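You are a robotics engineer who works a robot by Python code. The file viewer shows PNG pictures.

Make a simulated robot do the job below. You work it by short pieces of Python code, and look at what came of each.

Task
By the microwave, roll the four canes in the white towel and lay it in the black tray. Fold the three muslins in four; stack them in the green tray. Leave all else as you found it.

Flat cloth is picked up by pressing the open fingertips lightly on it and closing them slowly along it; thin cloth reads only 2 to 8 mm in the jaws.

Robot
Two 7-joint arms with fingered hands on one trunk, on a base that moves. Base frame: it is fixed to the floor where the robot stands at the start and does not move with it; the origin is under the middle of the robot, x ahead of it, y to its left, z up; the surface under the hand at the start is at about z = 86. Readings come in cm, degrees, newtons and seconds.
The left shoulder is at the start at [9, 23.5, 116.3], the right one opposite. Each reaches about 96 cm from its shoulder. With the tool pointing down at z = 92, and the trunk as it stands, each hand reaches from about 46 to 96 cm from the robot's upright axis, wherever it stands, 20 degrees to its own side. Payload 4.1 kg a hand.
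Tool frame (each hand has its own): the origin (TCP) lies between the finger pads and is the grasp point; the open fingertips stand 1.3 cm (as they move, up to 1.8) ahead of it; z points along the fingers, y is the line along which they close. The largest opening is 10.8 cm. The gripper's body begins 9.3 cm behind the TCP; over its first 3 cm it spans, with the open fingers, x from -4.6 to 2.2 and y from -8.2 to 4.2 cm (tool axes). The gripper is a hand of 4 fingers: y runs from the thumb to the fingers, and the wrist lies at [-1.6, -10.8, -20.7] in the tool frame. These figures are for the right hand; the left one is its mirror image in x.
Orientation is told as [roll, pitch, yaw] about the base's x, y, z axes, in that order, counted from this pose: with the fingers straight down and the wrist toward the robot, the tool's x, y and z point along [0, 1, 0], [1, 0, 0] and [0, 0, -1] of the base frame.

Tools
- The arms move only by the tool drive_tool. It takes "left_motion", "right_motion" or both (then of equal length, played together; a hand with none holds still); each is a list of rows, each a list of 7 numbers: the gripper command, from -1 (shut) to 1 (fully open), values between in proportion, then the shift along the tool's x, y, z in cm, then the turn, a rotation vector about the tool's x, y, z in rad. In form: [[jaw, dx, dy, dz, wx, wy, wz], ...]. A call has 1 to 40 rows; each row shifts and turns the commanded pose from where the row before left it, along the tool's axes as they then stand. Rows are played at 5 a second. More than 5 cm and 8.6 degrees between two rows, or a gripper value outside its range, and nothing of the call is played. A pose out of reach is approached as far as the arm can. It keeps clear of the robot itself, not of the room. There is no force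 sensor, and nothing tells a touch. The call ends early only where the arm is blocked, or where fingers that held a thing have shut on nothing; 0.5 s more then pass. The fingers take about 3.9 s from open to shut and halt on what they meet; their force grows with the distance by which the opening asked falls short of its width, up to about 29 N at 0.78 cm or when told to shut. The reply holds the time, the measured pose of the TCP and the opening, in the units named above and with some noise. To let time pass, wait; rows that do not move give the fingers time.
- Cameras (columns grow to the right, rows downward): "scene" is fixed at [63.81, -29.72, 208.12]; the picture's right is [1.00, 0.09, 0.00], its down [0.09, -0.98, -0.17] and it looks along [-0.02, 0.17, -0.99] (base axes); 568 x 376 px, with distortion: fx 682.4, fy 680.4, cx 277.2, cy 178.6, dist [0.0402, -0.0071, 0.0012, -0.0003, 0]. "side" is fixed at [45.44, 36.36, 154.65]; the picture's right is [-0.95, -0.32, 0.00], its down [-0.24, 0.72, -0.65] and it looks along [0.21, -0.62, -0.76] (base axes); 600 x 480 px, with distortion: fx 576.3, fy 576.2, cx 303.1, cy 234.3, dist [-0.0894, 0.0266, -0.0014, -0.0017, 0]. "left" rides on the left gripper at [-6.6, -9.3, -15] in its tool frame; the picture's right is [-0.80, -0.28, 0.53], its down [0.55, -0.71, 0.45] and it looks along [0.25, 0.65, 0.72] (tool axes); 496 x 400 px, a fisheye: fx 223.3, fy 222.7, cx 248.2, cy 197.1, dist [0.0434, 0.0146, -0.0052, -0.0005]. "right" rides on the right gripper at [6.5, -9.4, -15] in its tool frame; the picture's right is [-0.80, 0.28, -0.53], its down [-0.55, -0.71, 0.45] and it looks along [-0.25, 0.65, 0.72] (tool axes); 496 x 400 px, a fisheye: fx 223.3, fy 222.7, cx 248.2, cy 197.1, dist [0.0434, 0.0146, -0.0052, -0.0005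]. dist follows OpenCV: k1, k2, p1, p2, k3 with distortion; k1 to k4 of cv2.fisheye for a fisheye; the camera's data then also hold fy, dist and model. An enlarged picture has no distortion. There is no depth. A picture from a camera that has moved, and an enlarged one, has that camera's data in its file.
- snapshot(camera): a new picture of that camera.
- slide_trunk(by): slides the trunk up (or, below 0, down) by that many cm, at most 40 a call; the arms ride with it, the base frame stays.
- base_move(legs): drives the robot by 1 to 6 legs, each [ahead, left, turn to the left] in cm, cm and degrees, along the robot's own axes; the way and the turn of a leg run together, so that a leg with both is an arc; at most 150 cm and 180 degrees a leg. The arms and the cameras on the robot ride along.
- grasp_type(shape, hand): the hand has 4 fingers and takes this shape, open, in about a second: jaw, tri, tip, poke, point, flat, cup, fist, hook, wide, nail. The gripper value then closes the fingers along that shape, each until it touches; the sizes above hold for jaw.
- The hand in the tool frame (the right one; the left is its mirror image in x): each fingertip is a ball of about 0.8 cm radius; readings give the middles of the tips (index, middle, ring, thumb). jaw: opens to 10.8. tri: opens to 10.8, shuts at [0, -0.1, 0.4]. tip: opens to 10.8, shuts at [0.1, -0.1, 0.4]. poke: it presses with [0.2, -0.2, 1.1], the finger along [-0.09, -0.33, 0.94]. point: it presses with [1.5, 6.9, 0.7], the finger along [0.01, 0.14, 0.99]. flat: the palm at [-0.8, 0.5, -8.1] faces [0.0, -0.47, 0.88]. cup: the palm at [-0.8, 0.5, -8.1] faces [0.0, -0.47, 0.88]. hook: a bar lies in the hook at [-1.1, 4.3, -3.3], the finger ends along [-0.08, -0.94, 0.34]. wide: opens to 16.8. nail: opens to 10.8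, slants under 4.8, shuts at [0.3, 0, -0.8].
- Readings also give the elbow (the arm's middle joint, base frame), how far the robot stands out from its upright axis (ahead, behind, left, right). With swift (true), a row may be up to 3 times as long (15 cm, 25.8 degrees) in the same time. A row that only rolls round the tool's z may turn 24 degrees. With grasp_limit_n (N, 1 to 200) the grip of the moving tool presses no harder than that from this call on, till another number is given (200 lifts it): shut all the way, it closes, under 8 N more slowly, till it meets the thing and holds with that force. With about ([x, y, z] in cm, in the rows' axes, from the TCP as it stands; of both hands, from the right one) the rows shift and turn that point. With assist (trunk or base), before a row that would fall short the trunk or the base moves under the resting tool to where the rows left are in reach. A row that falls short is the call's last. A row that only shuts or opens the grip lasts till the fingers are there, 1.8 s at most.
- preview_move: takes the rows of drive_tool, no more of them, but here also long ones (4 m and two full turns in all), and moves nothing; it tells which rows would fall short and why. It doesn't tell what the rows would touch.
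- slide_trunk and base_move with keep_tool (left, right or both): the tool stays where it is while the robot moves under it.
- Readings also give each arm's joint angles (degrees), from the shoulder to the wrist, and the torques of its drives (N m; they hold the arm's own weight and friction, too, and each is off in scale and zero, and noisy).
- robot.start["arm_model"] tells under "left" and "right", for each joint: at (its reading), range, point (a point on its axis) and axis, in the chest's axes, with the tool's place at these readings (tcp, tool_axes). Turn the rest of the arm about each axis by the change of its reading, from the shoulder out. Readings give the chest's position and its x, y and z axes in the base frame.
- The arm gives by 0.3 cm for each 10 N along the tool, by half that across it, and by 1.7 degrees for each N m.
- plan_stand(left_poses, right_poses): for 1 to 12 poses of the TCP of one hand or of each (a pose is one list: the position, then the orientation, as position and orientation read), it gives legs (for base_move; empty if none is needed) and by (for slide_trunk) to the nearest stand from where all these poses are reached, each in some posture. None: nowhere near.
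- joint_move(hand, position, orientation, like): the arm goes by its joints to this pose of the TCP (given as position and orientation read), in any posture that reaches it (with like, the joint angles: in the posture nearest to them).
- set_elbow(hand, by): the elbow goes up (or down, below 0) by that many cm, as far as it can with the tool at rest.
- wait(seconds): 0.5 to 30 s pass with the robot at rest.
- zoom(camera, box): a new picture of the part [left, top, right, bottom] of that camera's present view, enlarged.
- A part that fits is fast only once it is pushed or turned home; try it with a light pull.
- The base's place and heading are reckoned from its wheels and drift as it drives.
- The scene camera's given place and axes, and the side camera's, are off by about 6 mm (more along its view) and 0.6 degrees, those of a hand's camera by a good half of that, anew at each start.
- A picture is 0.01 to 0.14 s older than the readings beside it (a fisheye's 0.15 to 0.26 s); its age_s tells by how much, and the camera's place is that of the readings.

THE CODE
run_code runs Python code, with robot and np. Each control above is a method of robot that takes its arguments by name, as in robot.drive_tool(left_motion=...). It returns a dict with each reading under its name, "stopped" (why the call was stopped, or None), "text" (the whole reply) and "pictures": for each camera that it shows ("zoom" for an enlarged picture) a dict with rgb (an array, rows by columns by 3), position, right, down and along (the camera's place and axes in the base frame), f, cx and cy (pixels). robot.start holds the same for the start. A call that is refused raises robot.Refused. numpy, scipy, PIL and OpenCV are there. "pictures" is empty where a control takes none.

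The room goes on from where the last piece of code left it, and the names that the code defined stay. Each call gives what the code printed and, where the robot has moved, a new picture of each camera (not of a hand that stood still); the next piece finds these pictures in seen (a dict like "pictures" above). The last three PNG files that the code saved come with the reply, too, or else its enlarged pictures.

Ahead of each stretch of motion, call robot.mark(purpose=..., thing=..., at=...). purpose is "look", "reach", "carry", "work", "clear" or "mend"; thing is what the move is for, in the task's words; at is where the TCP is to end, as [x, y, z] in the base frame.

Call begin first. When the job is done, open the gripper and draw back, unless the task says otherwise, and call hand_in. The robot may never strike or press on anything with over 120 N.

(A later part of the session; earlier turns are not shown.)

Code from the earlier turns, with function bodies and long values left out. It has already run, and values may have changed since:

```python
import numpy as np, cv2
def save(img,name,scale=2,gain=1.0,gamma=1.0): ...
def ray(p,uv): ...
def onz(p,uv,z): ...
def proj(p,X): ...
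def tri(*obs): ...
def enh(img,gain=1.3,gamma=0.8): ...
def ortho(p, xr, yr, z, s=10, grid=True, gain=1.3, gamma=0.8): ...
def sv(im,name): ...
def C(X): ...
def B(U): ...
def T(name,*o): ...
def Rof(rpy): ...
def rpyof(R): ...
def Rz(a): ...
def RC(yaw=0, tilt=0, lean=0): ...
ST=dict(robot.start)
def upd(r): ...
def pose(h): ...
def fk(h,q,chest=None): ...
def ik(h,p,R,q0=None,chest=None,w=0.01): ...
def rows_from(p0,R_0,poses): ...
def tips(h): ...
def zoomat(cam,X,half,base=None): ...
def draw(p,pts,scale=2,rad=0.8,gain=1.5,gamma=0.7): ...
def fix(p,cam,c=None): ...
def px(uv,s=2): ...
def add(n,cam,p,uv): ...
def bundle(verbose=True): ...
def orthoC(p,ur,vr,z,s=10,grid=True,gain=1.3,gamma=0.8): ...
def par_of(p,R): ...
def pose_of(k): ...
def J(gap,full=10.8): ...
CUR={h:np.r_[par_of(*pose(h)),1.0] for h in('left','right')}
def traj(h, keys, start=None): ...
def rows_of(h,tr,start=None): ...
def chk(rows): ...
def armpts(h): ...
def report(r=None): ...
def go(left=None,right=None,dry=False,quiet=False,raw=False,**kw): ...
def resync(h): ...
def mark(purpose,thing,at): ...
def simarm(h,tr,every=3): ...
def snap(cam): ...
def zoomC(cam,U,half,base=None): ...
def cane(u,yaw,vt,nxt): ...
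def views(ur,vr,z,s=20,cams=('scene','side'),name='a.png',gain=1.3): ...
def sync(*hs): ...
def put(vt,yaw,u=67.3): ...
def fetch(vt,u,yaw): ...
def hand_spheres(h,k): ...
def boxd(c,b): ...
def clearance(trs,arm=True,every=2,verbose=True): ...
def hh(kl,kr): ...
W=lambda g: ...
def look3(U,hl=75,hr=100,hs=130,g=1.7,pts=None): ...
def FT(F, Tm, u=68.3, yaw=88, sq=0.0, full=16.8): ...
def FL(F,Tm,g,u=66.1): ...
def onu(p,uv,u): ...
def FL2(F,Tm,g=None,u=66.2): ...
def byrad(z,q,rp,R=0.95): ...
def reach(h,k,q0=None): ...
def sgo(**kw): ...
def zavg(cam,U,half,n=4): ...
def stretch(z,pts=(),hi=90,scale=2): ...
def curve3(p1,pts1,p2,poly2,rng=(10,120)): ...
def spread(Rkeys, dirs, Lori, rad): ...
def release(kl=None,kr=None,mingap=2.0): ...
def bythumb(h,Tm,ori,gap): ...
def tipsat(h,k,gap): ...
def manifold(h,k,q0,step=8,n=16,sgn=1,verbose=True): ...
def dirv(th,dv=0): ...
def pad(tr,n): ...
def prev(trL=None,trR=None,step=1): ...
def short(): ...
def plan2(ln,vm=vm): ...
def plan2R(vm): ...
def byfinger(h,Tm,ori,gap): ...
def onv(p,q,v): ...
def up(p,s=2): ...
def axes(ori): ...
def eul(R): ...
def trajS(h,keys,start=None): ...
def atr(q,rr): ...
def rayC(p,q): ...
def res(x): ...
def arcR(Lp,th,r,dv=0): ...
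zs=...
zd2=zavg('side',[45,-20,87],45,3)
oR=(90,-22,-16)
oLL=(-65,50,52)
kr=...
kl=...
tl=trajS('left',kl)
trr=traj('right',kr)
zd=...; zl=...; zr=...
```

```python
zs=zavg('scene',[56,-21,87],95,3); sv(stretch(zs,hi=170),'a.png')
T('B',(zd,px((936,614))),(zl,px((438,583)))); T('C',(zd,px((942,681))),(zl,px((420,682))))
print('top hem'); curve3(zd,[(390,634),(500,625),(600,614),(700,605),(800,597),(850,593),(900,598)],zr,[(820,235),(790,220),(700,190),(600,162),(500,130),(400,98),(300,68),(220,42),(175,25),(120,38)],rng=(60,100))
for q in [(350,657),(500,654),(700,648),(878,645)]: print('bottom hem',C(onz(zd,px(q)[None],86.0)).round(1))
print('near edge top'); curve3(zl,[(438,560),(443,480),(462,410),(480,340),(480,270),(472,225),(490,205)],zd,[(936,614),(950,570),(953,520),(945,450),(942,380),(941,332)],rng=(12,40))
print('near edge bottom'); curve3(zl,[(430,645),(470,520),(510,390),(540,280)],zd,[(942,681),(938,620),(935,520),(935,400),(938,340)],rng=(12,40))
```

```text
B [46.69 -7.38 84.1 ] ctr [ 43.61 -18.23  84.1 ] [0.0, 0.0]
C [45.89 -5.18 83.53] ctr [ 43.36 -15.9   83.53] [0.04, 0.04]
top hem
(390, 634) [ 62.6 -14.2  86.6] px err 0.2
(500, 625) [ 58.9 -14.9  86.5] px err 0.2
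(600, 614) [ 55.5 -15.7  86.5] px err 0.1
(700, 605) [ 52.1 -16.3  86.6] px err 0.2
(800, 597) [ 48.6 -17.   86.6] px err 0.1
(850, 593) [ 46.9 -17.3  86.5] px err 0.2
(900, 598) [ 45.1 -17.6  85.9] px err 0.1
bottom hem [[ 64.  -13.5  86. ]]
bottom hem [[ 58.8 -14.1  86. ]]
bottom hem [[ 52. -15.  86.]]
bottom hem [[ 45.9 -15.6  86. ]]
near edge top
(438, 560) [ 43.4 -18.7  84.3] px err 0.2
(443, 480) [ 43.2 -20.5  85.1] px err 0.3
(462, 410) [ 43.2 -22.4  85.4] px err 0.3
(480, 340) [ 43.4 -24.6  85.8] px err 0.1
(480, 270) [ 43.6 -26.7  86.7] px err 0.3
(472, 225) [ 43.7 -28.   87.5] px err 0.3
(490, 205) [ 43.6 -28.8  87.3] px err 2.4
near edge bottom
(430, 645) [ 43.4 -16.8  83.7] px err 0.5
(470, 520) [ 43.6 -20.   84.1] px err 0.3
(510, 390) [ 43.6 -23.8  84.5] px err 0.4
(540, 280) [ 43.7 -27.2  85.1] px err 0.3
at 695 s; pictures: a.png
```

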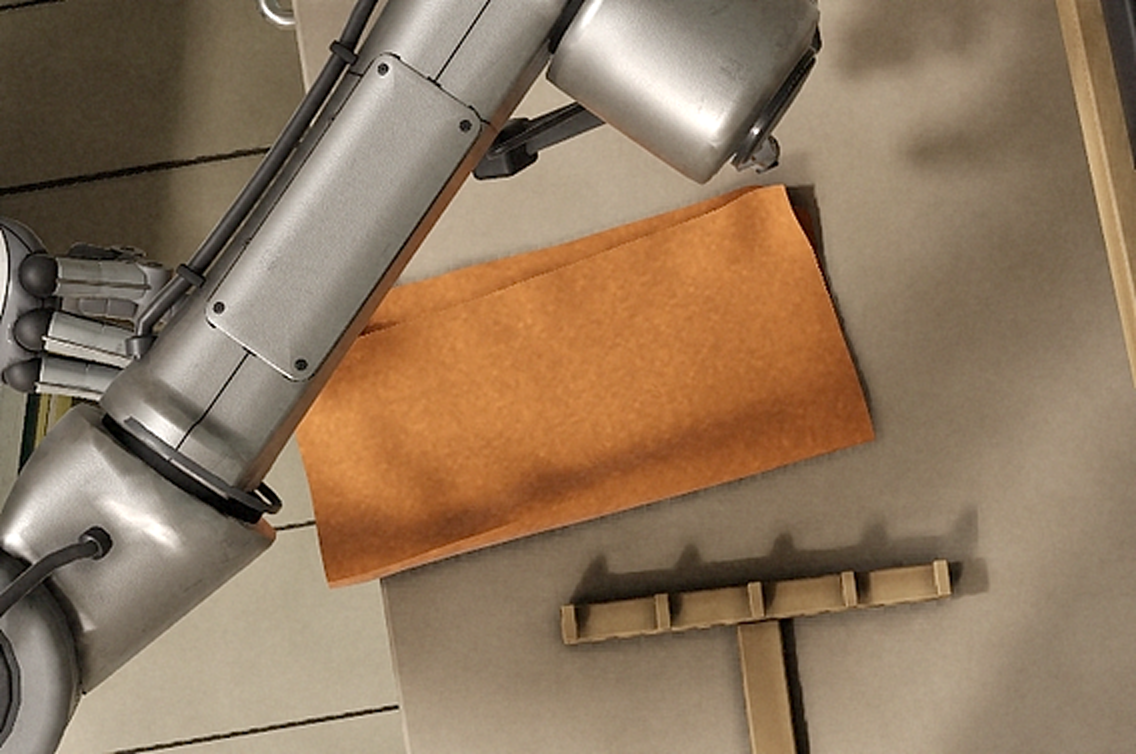

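```python
for n,q,z in [('far fold',(874,439),86.8),('A',(783,185),87.3),('bottom far',(814,240),86.2),('near fold',(330,586),86.5),('mid fold',(600,515),86.8)]: print(n,C(onz(zs,px(q)[None],z)).round(1))
vm=-22.7; ya=6
def tv(u): return vm+(u-44.5)*np.tan(np.radians(ya))
kA=[(6,[58,-14,100.5,62,8,-6,J(4.2)]),(9,[46.5,-21,97,26,54,0,J(5.2)]),(7,bythumb('right',[39.8,tv(39.8),83.2],(ya,92,0),5.3)),(5,bythumb('right',[44.55,vm,82.7],(ya,97,0),5.3))]
kW=[(7,[43,-4,94,-70,40,28,J(7)]),(8,[50,1.5,96,-74,32,6,J(4)])]
trr=trajS('right',kA); tl=pad(trajS('left',kW),len(trr))
print(chk(rows_of('right',trr)),chk(rows_of('left',tl))); ok=prev(tl,trr); clearance({'left':tl,'right':trr}); simarm('right',trr,3); simarm('left',tl,7)
```

```text
far fold [[ 69.2 -26.   86.8]]
A [[ 67.1 -13.7  87.3]]
bottom far [[ 68.2 -16.2  86.2]]
near fold [[ 43.8 -28.7  86.5]]
mid fold [[ 56.4 -27.4  86.8]]
(np.float64(2.41), np.float64(7.67)) (np.float64(2.67), np.float64(4.55))
['every row is in reach']
close: {} hands (14.2, 0, (np.int64(4), np.int64(12)))
0 [ 65. -11.  94.  85. -15. -14.] e 0.0 wrist [ 61. -16. 117.] elbow [ 31. -33. 112.] [ 81.  18. -57.  64.  81. -75. -46.]
3 [ 61. -13.  99.  72.  -1. -10.] e 0.0 wrist [ 56. -22. 120.] elbow [ 29. -41. 110.] [ 74.  28. -49.  85.  80. -72. -25.]
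6 [ 57. -15. 100.  59.  13.  -7.] e 0.0 wrist [ 48. -27. 118.] elbow [ 23. -47. 104.] [ 62.  35. -41. 104.  71. -65.  -5.]
9 [ 53. -17. 100.  49.  29.  -8.] e 0.0 wrist [ 39. -31. 113.] elbow [ 16. -49.  95.] [ 43.  36. -32. 120.  52. -57.   6.]
12 [ 49. -20.  98.  37.  44.  -5.] e 0.0 wrist [ 31. -33. 106.] elbow [  6. -45.  85.] [ 24.  29. -24. 130.  34. -49.   8.]
15 [ 45. -21.  96.  24.  60.  -2.] e 0.0 wrist [ 24. -32.  97.] elbow [ -4. -36.  79.] [  5.  17. -22. 132.  21. -32.   1.]
18 [ 41. -22.  90.  20.  80.  -8.] e 0.0 wrist [ 20. -29.  84.] elbow [-13. -31.  78.] [ -9.  13. -27. 122.  17.   9. -12.]
21 [  39.  -23.   87. -174.   88.  180.] e 0.0 wrist [ 19. -27.  75.] elbow [-14. -29.  77.] [-11.  11. -30. 109.  16.  36. -15.]
24 [  42.  -23.   86. -174.   84. -180.] e 0.0 wrist [ 23. -26.  73.] elbow [-11. -29.  77.] [ -6.  10. -31. 101.  17.  43. -15.]
26 [ 44. -22.  86.   6.  97.   0.] e 0.0 wrist [ 25. -26.  73.] elbow [ -9. -29.  77.] [ -3.   9. -31.  98.  17.  44. -15.]
0 [ 40. -16.  91. -66.  47.  47.] e 0.0 wrist [20. -5. 93.] elbow [25. 26. 83.] [ 28.  21. -74. 117. -58. -71.  50.]
7 [ 44.  -3.  94. -70.  39.  25.] e 0.0 wrist [ 30.  14. 103.] elbow [28. 47. 99.] [ 32.  62. -64. 139. -24. -43.  62.]
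14 [ 50.   2.  96. -74.  32.   6.] e 0.0 wrist [ 44.  21. 108.] elbow [ 29.  51. 114.] [ 52.  79. -74. 124.  -0.  -3.  71.]
21 [ 50.   2.  96. -74.  32.   6.] e 0.0 wrist [ 44.  21. 108.] elbow [ 29.  51. 114.] [ 52.  79. -74. 124.  -0.  -3.  71.]
26 [ 50.   2.  96. -74.  32.   6.] e 0.0 wrist [ 44.  21. 108.] elbow [ 29.  51. 114.] [ 52.  79. -74. 124.  -0.  -3.  71.]
at 695 s; pictures: scene, side
```

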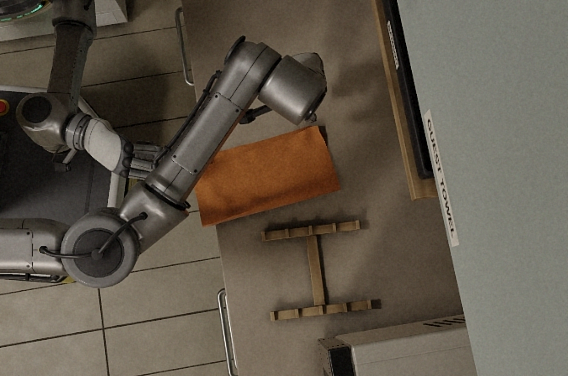

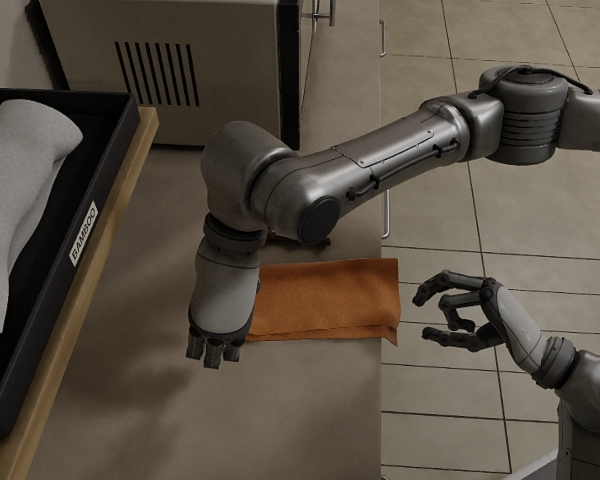

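```python
kW=[(6,[43.5,-8,94,-62,40,28,J(7.5)]),(8,[48,-2,96,-55,28,4,J(4.5)])]
CUR['left'][6]=1
tl=pad(trajS('left',kW),len(trr)); simarm('left',tl[:14],3); clearance({'left':tl,'right':trr})
if prev(tl,trr):
    mark('reach','orange muslin',trr[-1,:3])
    upd(robot.grasp_type(shape='jaw',hand='left'))
    sgo(left=tl,right=trr,raw=True); short(); print(C(tips('right')).round(1))
    zl=zavg('left',[44,-22.5,85],45,3); sv(stretch(zl,hi=150),'a.png')
    zr=zavg('right',[44,-22.5,85],80,3); sv(stretch(zr,hi=150),'b.png')
    zs=zavg('scene',[56,-21,87],95,2); sv(stretch(zs,hi=170),'c.png')
```

```text
0 [ 40. -17.  91. -66.  47.  47.] e 0.0 wrist [20. -5. 93.] elbow [25. 26. 83.] [ 28.  21. -74. 117. -58. -71.  49.]
3 [ 42. -11.  93. -63.  43.  36.] e 0.0 wrist [24.  2. 98.] elbow [27. 33. 87.] [ 29.  33. -69. 130. -41. -69.  48.]
6 [ 44.  -7.  94. -61.  38.  24.] e 0.0 wrist [ 28.   8. 103.] elbow [29. 39. 92.] [ 32.  45. -63. 138. -21. -63.  51.]
9 [ 46.  -4.  95. -57.  33.  12.] e 0.0 wrist [ 33.  11. 107.] elbow [30. 44. 98.] [ 36.  56. -57. 140.  -0. -56.  55.]
12 [ 48.  -2.  96. -55.  28.   5.] e 0.0 wrist [ 37.  14. 109.] elbow [ 31.  47. 103.] [ 39.  63. -55. 139.  15. -48.  56.]
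13 [ 48.  -2.  96. -55.  28.   4.] e 0.0 wrist [ 37.  14. 109.] elbow [ 31.  47. 104.] [ 40.  64. -55. 138.  16. -47.  56.]
close: {} hands (13.7, 8, (np.int64(4), np.int64(4)))
['every row is in reach']
t 702.2 wall 7.3 stopped None
left [ 47.9  -1.9  95.9 -54.8  27.9   4.1] err [-0.05  0.08 -0.12  0.2  -0.1   0.1 ] gap 4.63 elbow [ 30.  47. 103.] q [37.9, 62.8, -52.6, 139.1, 16.7, -48.9, 53.9]
right [  43.8  -22.6   86.1 -174.7   83.  -179.5] err [ 2.000e-02 -1.200e-01 -7.000e-02 -1.807e+02 -1.400e+01 -1.795e+02] gap 5.18 elbow [ -9. -26.  77.] q [-5.0, 3.8, -25.7, 95.7, 6.4, 44.6, -7.1]
[]
[[ 43.7 -21.7  89.4]
 [ 43.9 -23.5  89.4]
 [ 43.7 -25.4  89.4]
 [ 44.6 -22.8  82.7]]
at 702 s; pictures: scene, right, left, side, a.png, b.png, c.png
```

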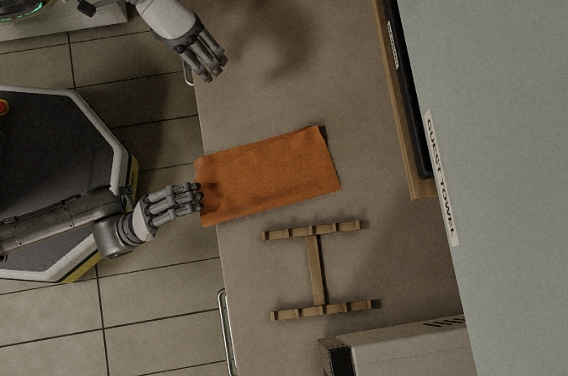

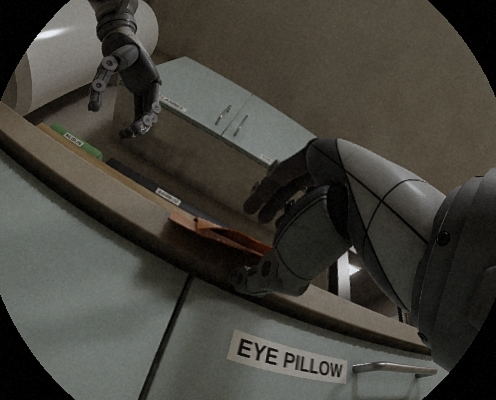

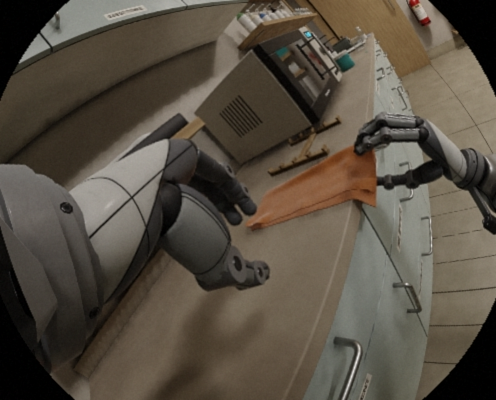

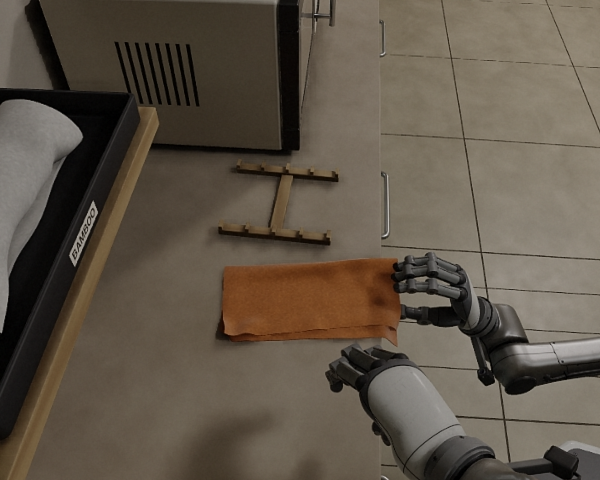

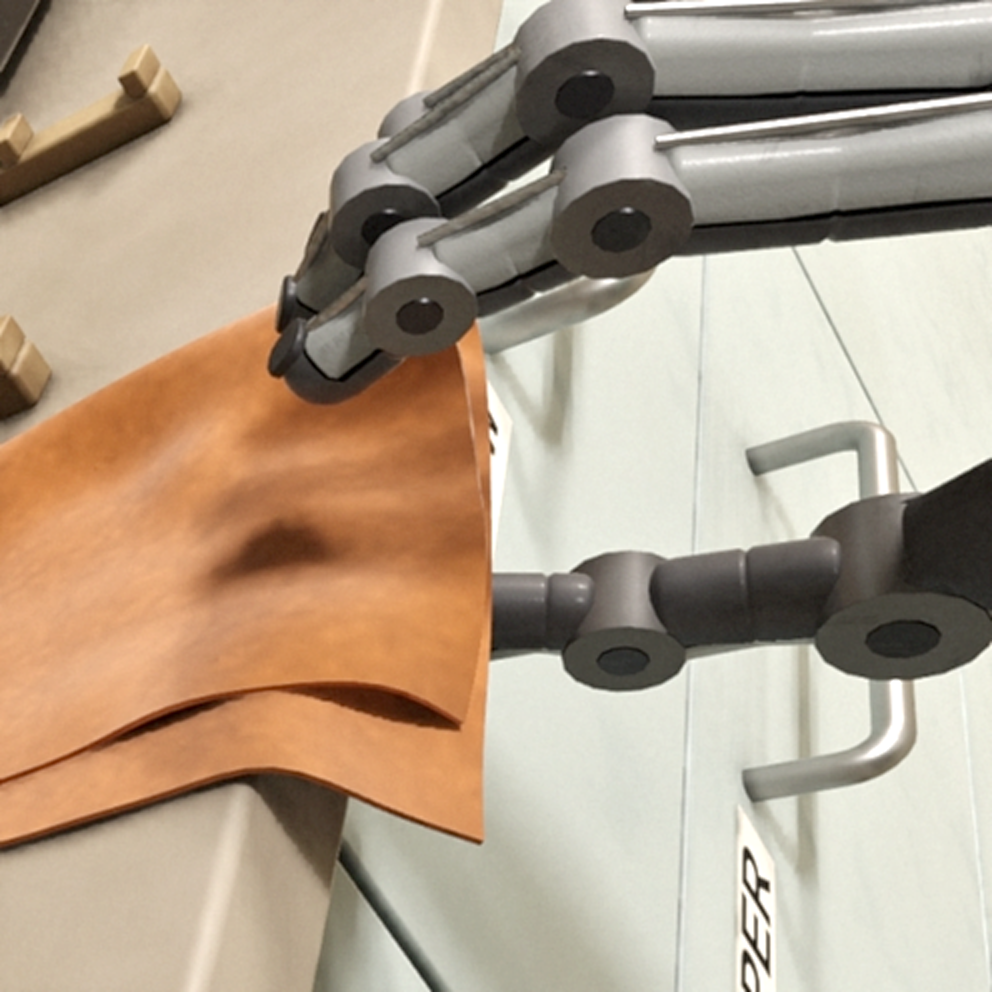

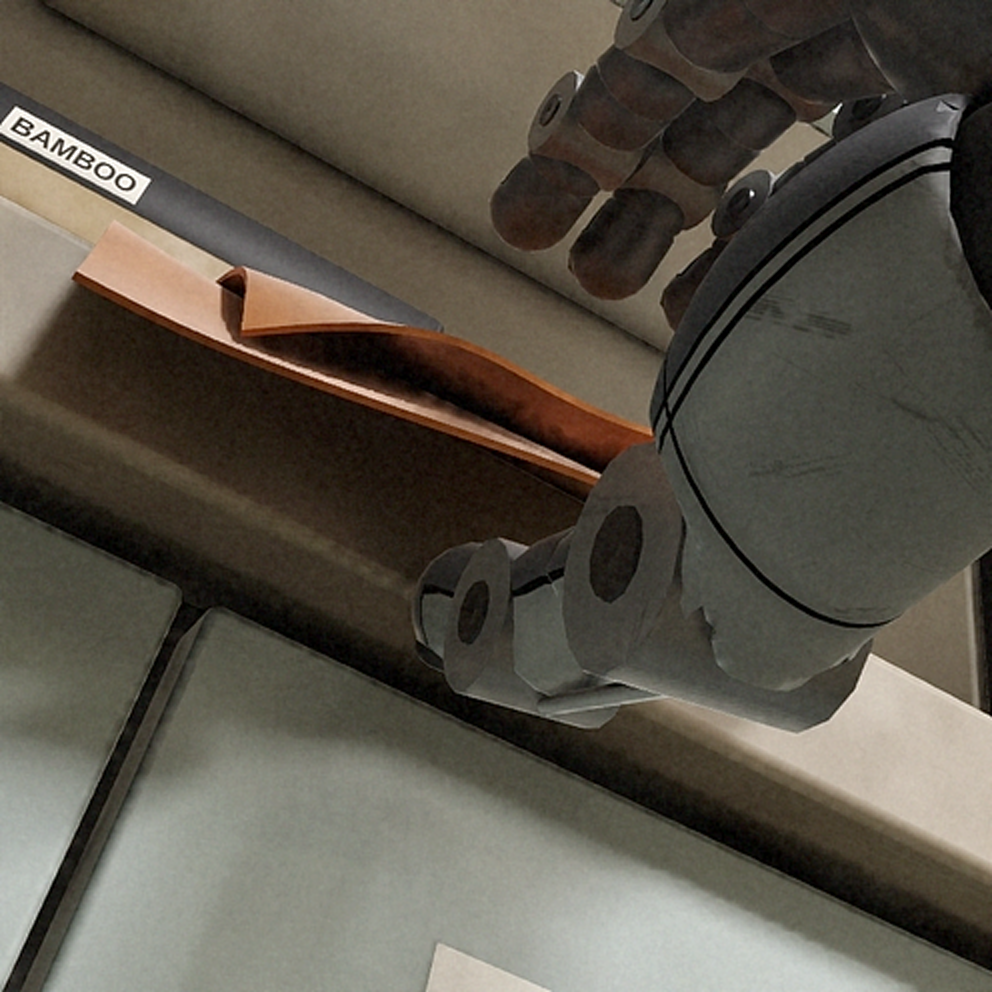

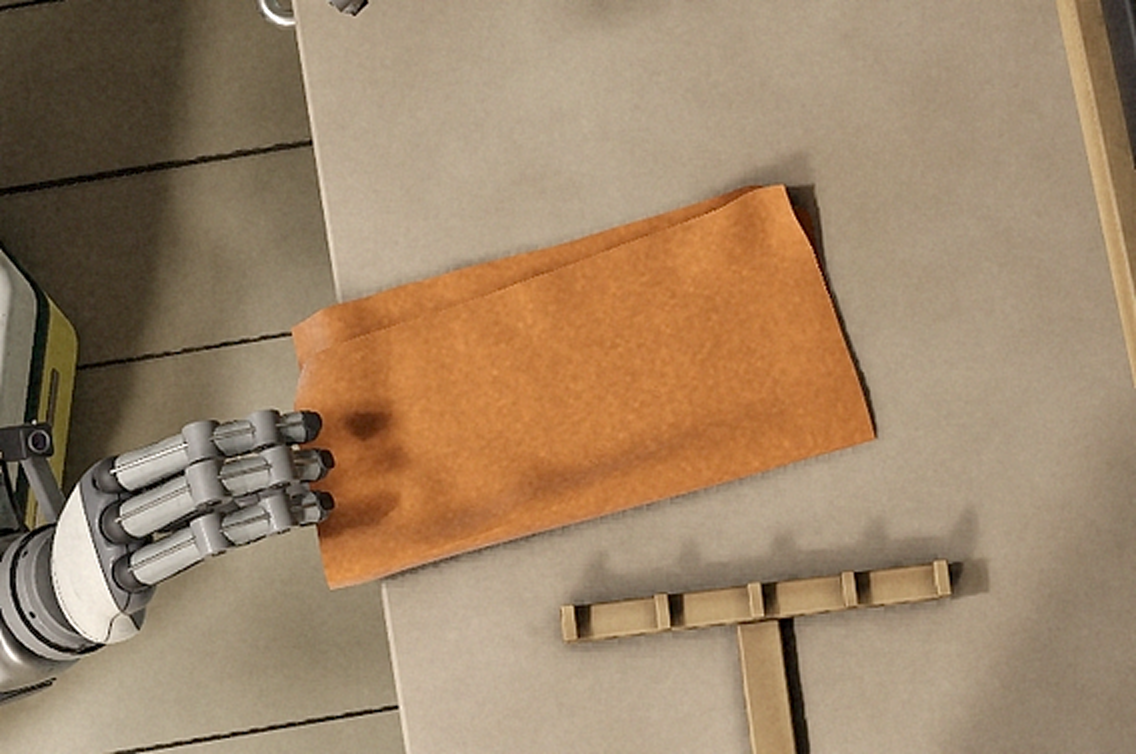

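```python
vm=-22.3
kS=[(4,bythumb('right',[44.55,vm,84.8],(ya,98,0),3.4)),(3,bythumb('right',[44.55,vm,85.7],(ya,95,0),2.0)),(4,bythumb('right',[44.6,vm,85.9],(ya,88,0),0)),(4,bythumb('right',[44.6,vm,85.9],(ya,88,0),0))]
trr=trajS('right',kS)
sgo(right=trr,raw=True,grasp_limit_n=12); short(); print(C(tips('right')).round(1))
zl=zavg('left',[44,-22.5,86],45,3); sv(stretch(zl,hi=150),'a.png')
zr=zavg('right',[44,-22.5,86],80,3); sv(stretch(zr,hi=150),'b.png')
zs=zavg('scene',[56,-21,87],95,2); sv(stretch(zs,hi=170),'c.png')
```

```text
t 705.7 wall 15.4 stopped None
left [ 48.   -1.9  95.9 -54.8  27.9   4.1] err [-0.04  0.07 -0.12  0.2  -0.1   0.1 ] gap 4.63 elbow [ 30.  47. 103.] q [37.9, 62.8, -52.6, 139.1, 16.8, -48.9, 53.9]
right [ 44.3 -22.5  86.7  14.3  88.1  -8.3] err [-0.01 -0.06 -0.08  8.3   0.1  -8.3 ] gap 0.0 elbow [-10. -25.  77.] q [-7.4, 3.2, -24.7, 103.9, 5.0, 29.3, -6.3]
[]
[[ 44.7 -21.6  87. ]
 [ 45.  -23.4  87.1]
 [ 44.7 -25.2  86.8]
 [ 44.7 -22.3  85.8]]
at 706 s; pictures: scene, right, side, a.png, b.png, c.png
```

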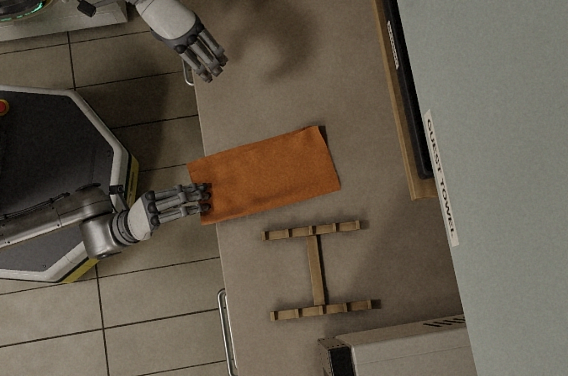

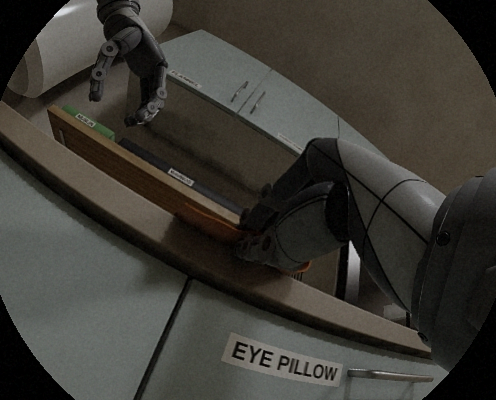

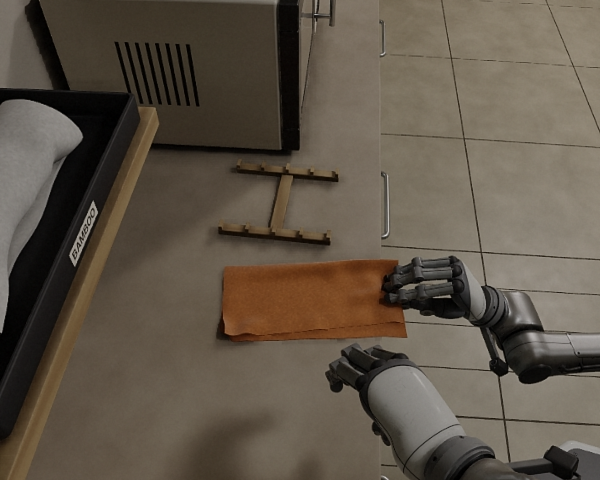

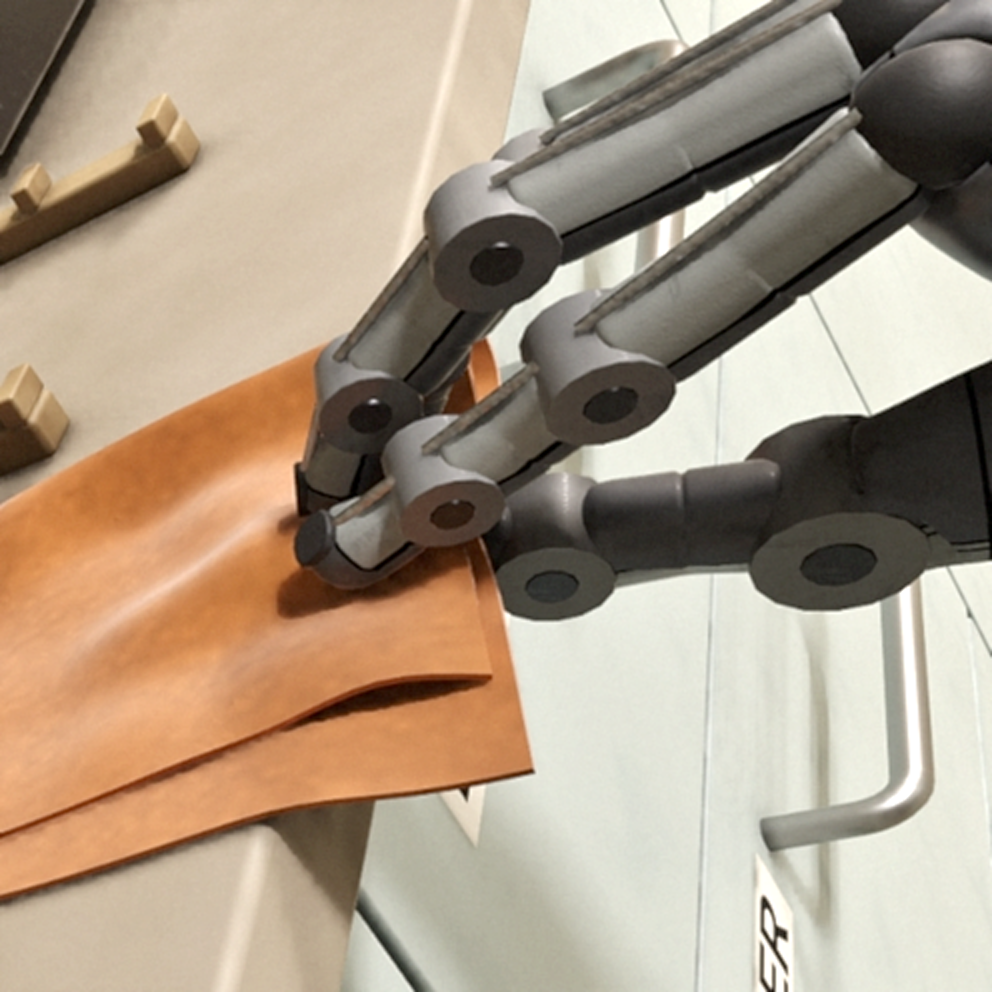

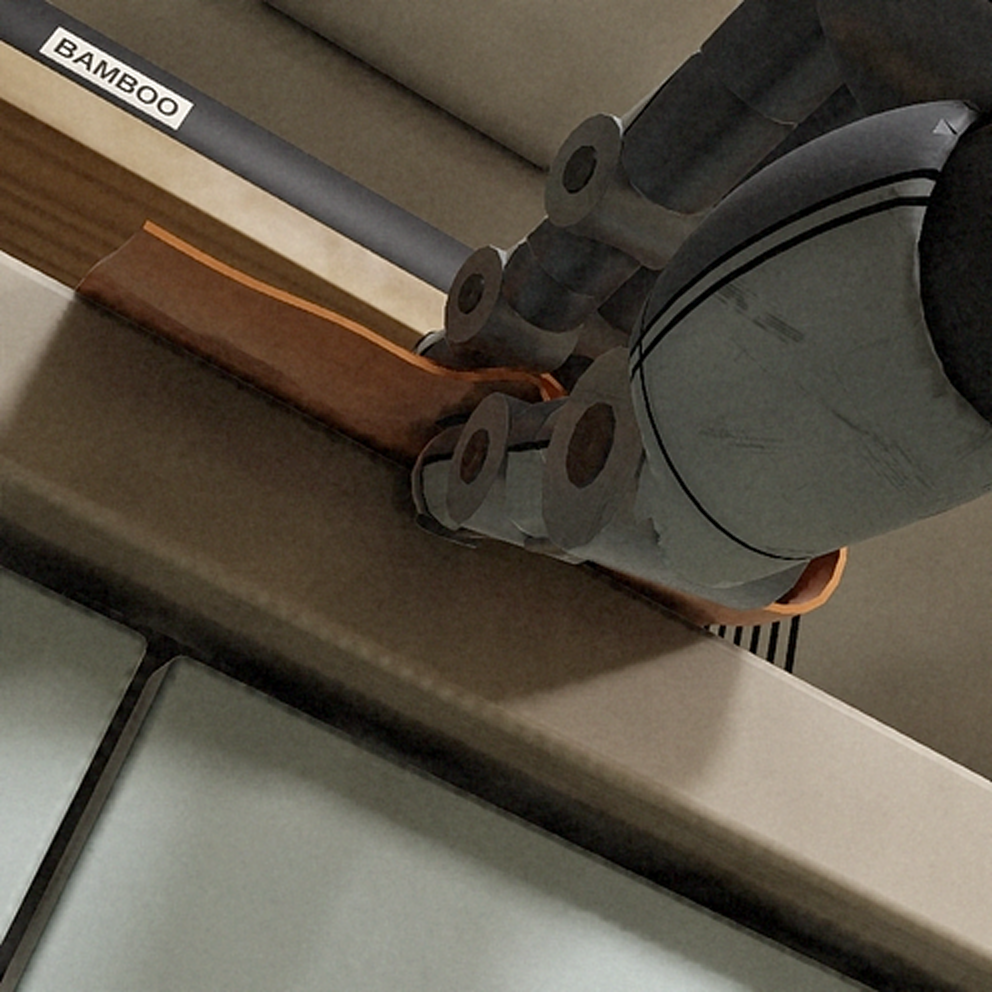

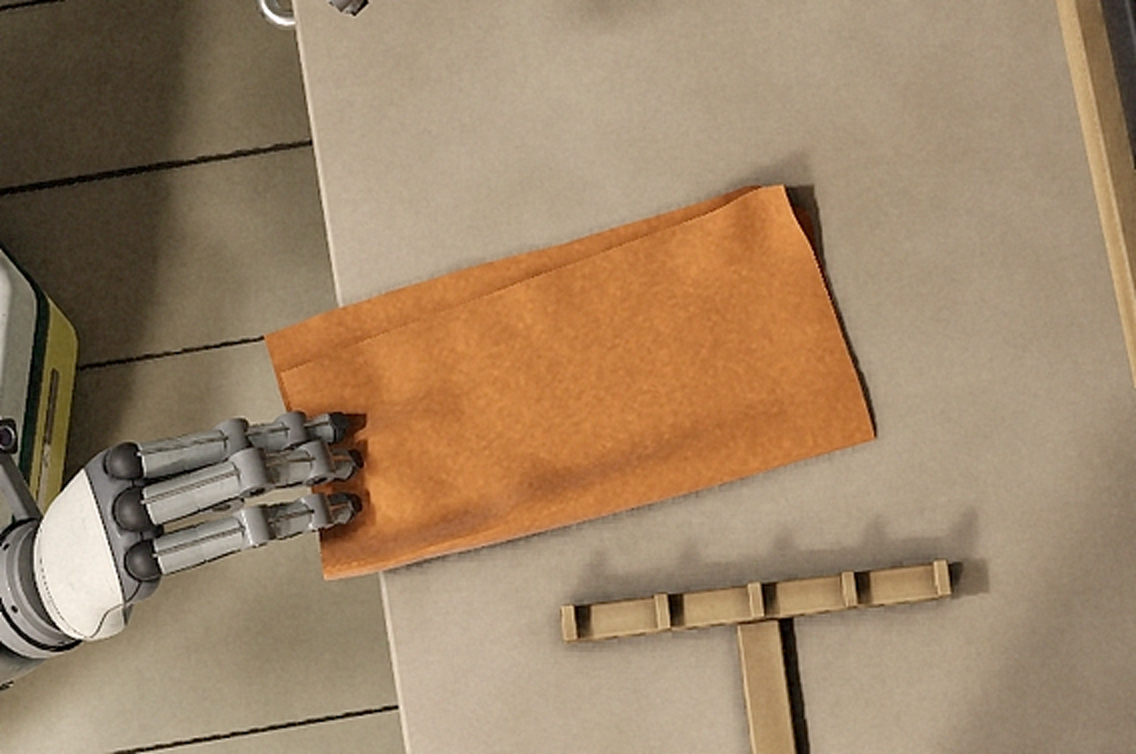

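```python
kF=[(5,[43.3,-22.6,91,6,56,0,-1]),(7,[40.0,-22.9,98.9,5,14,0,-1])]
trr=trajS('right',kF); print(chk(rows_of('right',trr))); simarm('right',trr,3); clearance({'right':trr})
if prev(None,trr):
    mark('work','orange muslin',trr[-1,:3])
    sgo(right=trr,raw=True); short()
    zl=zavg('left',[46,-22.5,91],70,3); sv(stretch(zl,hi=150),'a.png')
    zd=zavg('side',[49,-22,91],100,2); sv(stretch(zd,hi=160),'b.png')
    zs=zavg('scene',[50,-22,87],75,2); sv(stretch(zs,hi=170),'c.png')
```

```text
(np.float64(1.63), np.float64(8.43))
0 [ 44. -22.  87.   6.  86.  -0.] e 0.0 wrist [ 23. -26.  78.] elbow [-11. -25.  77.] [ -8.   3. -24. 106.   5.  25.  -6.]
3 [ 44. -23.  90.   6.  63.   0.] e 0.0 wrist [ 21. -27.  90.] elbow [-11. -24.  77.] [ -8.   1. -23. 125.  -3. -18.   0.]
6 [ 42. -23.  94.   6.  41.   0.] e 0.0 wrist [ 21. -26. 102.] elbow [ -2. -25.  77.] [  5.   1. -23. 138.  -5. -64.   6.]
9 [ 41. -23.  98.   5.  20.   0.] e 0.0 wrist [ 24. -26. 114.] elbow [ 12. -27.  82.] [  26.   -0.  -18.  141.    0. -108.   11.]
11 [ 40. -23.  99.   5.  14.   0.] e 0.72 wrist [ 25. -26. 116.] elbow [ 14. -37.  86.] [  34.   16.  -25.  141.   15. -112.   32.]
right 10 ik err 0.4 [  31.   10.  -22.  141.    9. -112.   24.]
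right 11 ik err 0.7 [  34.   16.  -25.  141.   15. -112.   32.]
close: {} hands (19.2, 11, (np.int64(4), np.int64(4)))
['every row is in reach']
t 708.7 wall 17.4 stopped None
left [ 47.9  -1.9  95.9 -54.8  27.9   4.1] err [-0.05  0.07 -0.12  0.2  -0.1   0.1 ] gap 4.63 elbow [ 30.  47. 103.] q [37.8, 62.9, -52.5, 139.3, 16.7, -49.0, 53.9]
right [ 39.9 -22.9  98.8   4.9  14.1  -0.4] err [-0.07 -0.04 -0.14 -0.1   0.1  -0.4 ] gap 0.0 elbow [ 14. -36.  86.] q [33.4, 13.8, -24.5, 142.9, 12.6, -114.8, 29.6]
[]
at 709 s; pictures: scene, right, side, a.png, b.png, c.png
```

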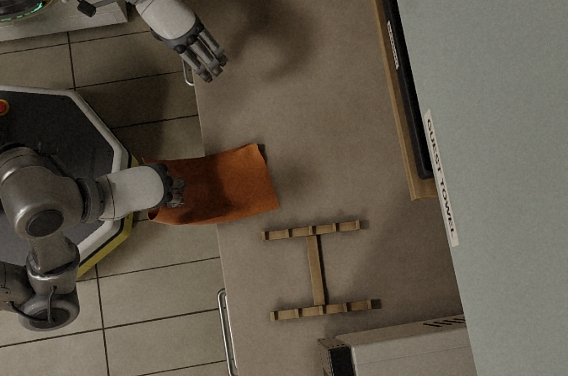

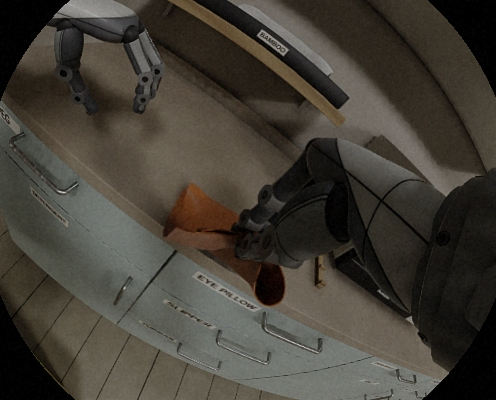

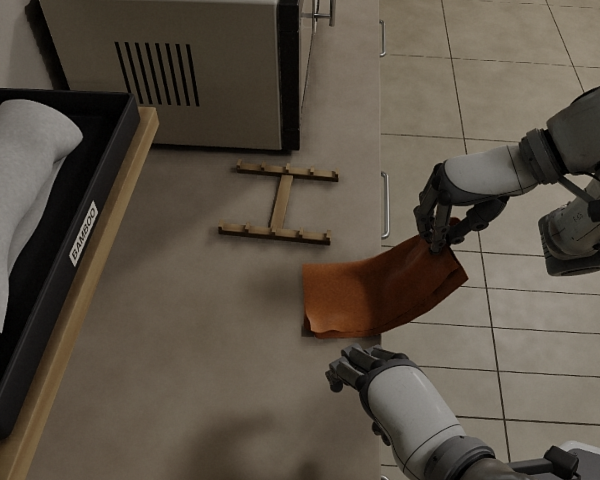

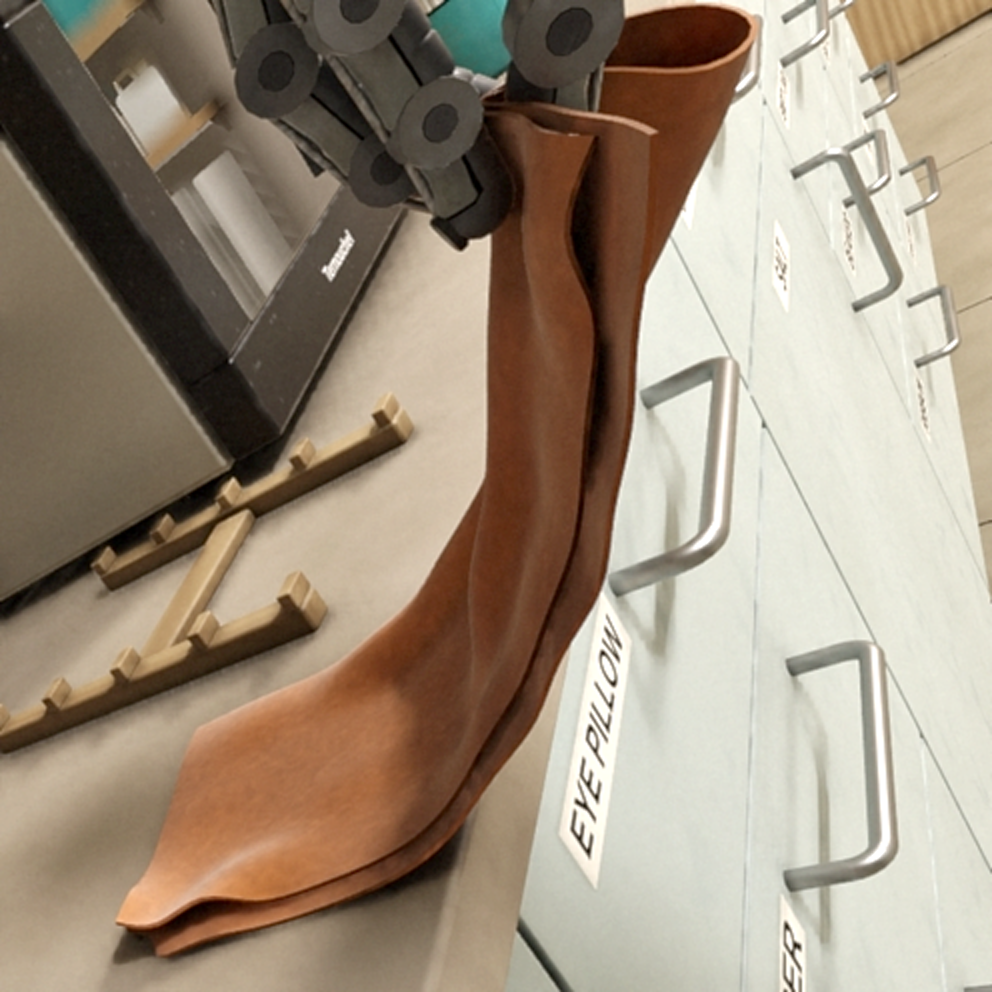

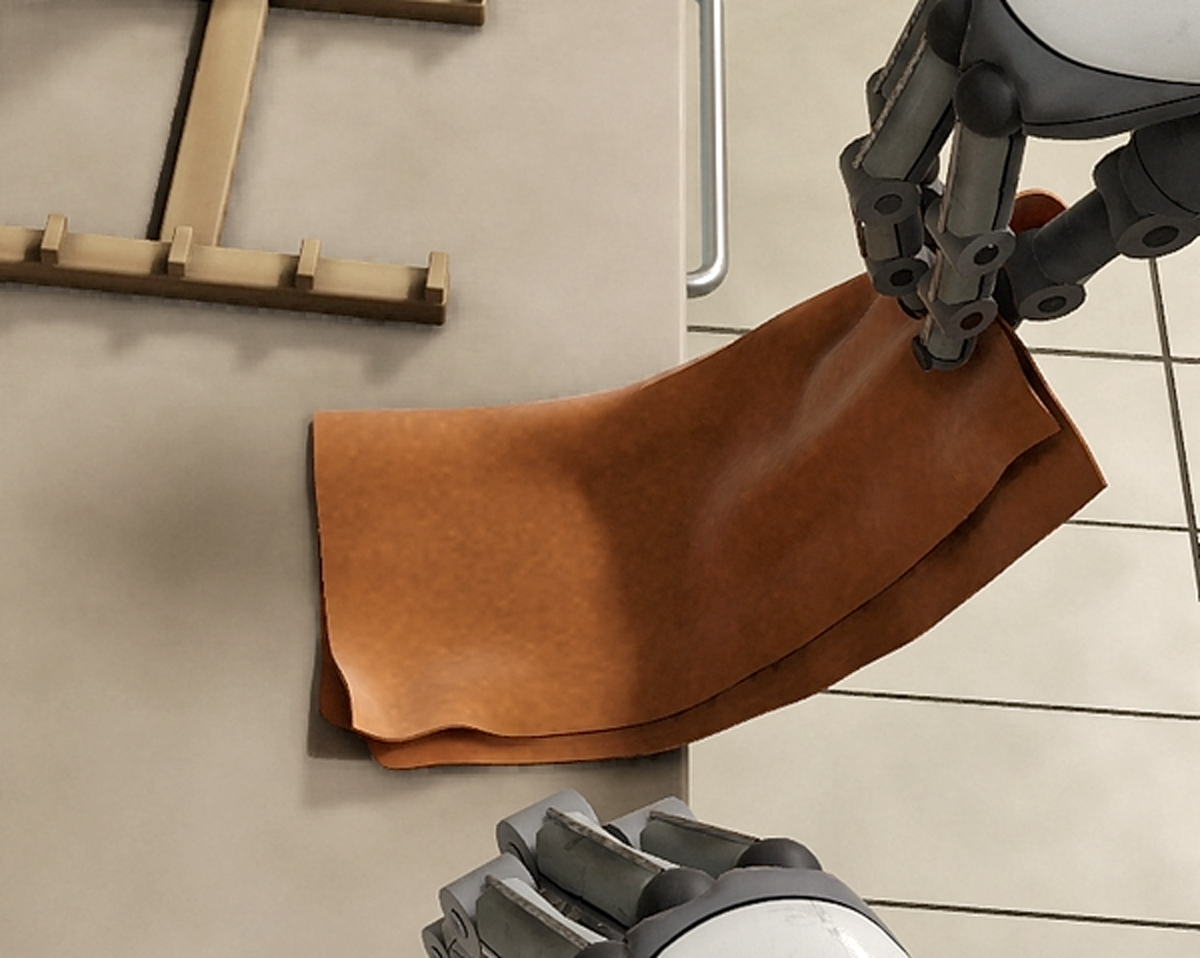

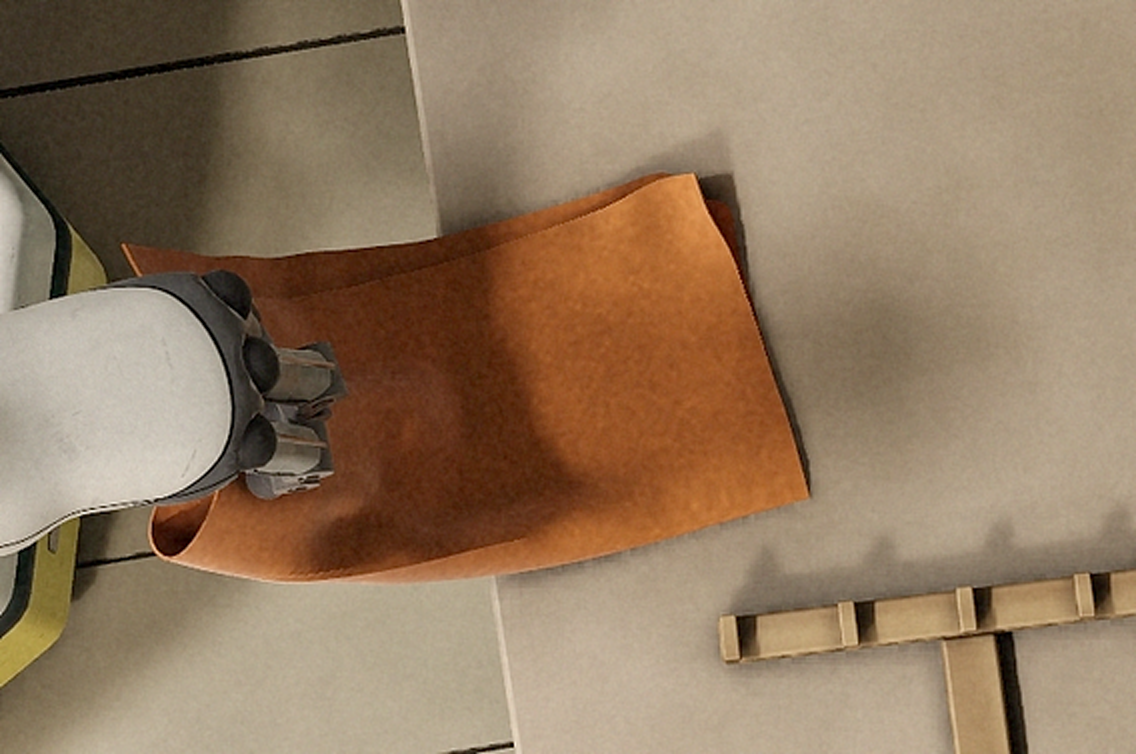

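```python
for n,q,z in [('far fold',(809,497),86.8),('mid',(765,340),86.4),('A',(695,174),87.3),('bottom far',(730,207),86.3),('hem',(650,176),86.1),('hem',(440,236),86.4),('fold',(500,575),86.8)]: print(n,C(onz(zs,px(q)[None],z)).round(1))
print(C(tips('right')).round(1))
```

```text
far fold [[ 57.8 -27.5  86.8]]
mid [[ 57.2 -21.6  86.4]]
A [[ 55.6 -15.3  87.3]]
bottom far [[ 56.7 -16.4  86.3]]
hem [[ 54.  -14.8  86.1]]
hem [[ 46.1 -15.9  86.4]]
fold [[ 46.5 -28.5  86.8]]
[[ 40.2 -21.8  98.4]
 [ 40.6 -23.8  98.3]
 [ 40.2 -25.6  98.7]
 [ 39.2 -22.9  98. ]]
at 709 s; pictures: none, as the robot has not moved
```

```python
for k in ([40.2,-22.9,101.0,5,6,0],[40.2,-22.9,101.0,5,0,0],[39.6,-22.9,100.4,5,3,0],[39.6,-22.9,100.4,8,6,0]):
    trr=trajS('right',[(4,k+[-1])]); print(k); prev(None,trr); simarm('right',trr,4)
```

```text
[40.2, -22.9, 101.0, 5, 6, 0]
['every row is in reach']
0 [ 40. -23.  99.   5.  13.   0.] e 0.84 wrist [ 26. -26. 117.] elbow [ 15. -40.  88.] [  36.   20.  -26.  141.   19. -112.   37.]
3 [ 40. -23. 101.   5.   6.   0.] e 0.12 wrist [ 28. -26. 120.] elbow [ 18. -47.  96.] [  46.   33.  -31.  141.   38. -112.   54.]
[40.2, -22.9, 101.0, 5, 0, 0]
['every row is in reach']
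0 [ 40. -23.  99.   5.  12.  -0.] e 0.78 wrist [ 26. -26. 117.] elbow [ 15. -41.  89.] [  37.   22.  -27.  141.   22. -112.   39.]
3 [ 40. -23. 101.   5.   0.   0.] e 0.0 wrist [ 30. -25. 122.] elbow [ 19. -49.  99.] [  50.   37.  -33.  139.   47. -112.   58.]
[39.6, -22.9, 100.4, 5, 3, 0]
['every row is in reach']
0 [ 40. -23.  99.   5.  12.   0.] e 0.87 wrist [ 26. -26. 117.] elbow [ 15. -40.  88.] [  36.   21.  -27.  141.   20. -112.   38.]
3 [ 40. -23. 100.   5.   3.   0.] e 0.04 wrist [ 28. -26. 121.] elbow [ 18. -48.  97.] [  47.   35.  -32.  141.   42. -112.   56.]
[39.6, -22.9, 100.4, 8, 6, 0]
['every row is in reach']
0 [ 40. -23.  99.   5.  13.  -0.] e 0.88 wrist [ 26. -26. 117.] elbow [ 15. -39.  88.] [  36.   20.  -26.  141.   19. -112.   36.]
3 [ 40. -23. 100.   8.   6.   0.] e 0.47 wrist [ 28. -26. 120.] elbow [ 17. -46.  94.] [  44.   31.  -28.  141.   38. -112.   48.]
at 709 s; pictures: scene, side
```

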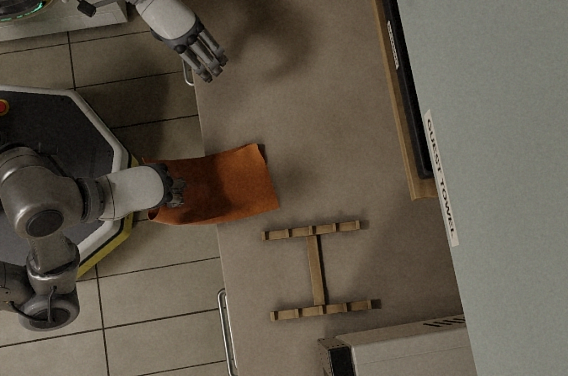

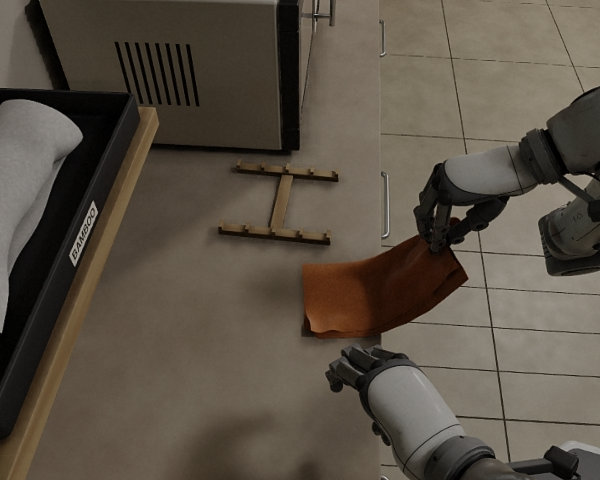

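```python
trr=trajS('right',[(5,[39.8,-22.9,100.5,5,3,0,-1])])
mark('work','orange muslin',trr[-1,:3])
sgo(right=trr,raw=True); short()
zl=zavg('left',[46,-22.5,91],70,3); sv(stretch(zl,hi=150),'a.png')
zs=zavg('scene',[50,-22,87],75,2); sv(stretch(zs,hi=170),'c.png')
```

```text
t 710.2 wall 8.6 stopped None
left [ 48.   -2.   95.9 -54.8  27.8   4.1] err [-0.04  0.03 -0.12  0.2  -0.2   0.1 ] gap 4.63 elbow [ 30.  47. 103.] q [38.0, 62.9, -52.5, 139.4, 16.8, -49.1, 54.0]
right [ 39.8 -23.  100.4   4.8   3.2  -0.4] err [-0.04 -0.12 -0.06 -0.2   0.2  -0.4 ] gap 0.0 elbow [ 18. -47.  95.] q [46.5, 32.1, -30.4, 141.3, 40.0, -115.7, 54.1]
[]
at 710 s; pictures: scene, right, side, a.png, c.png
```

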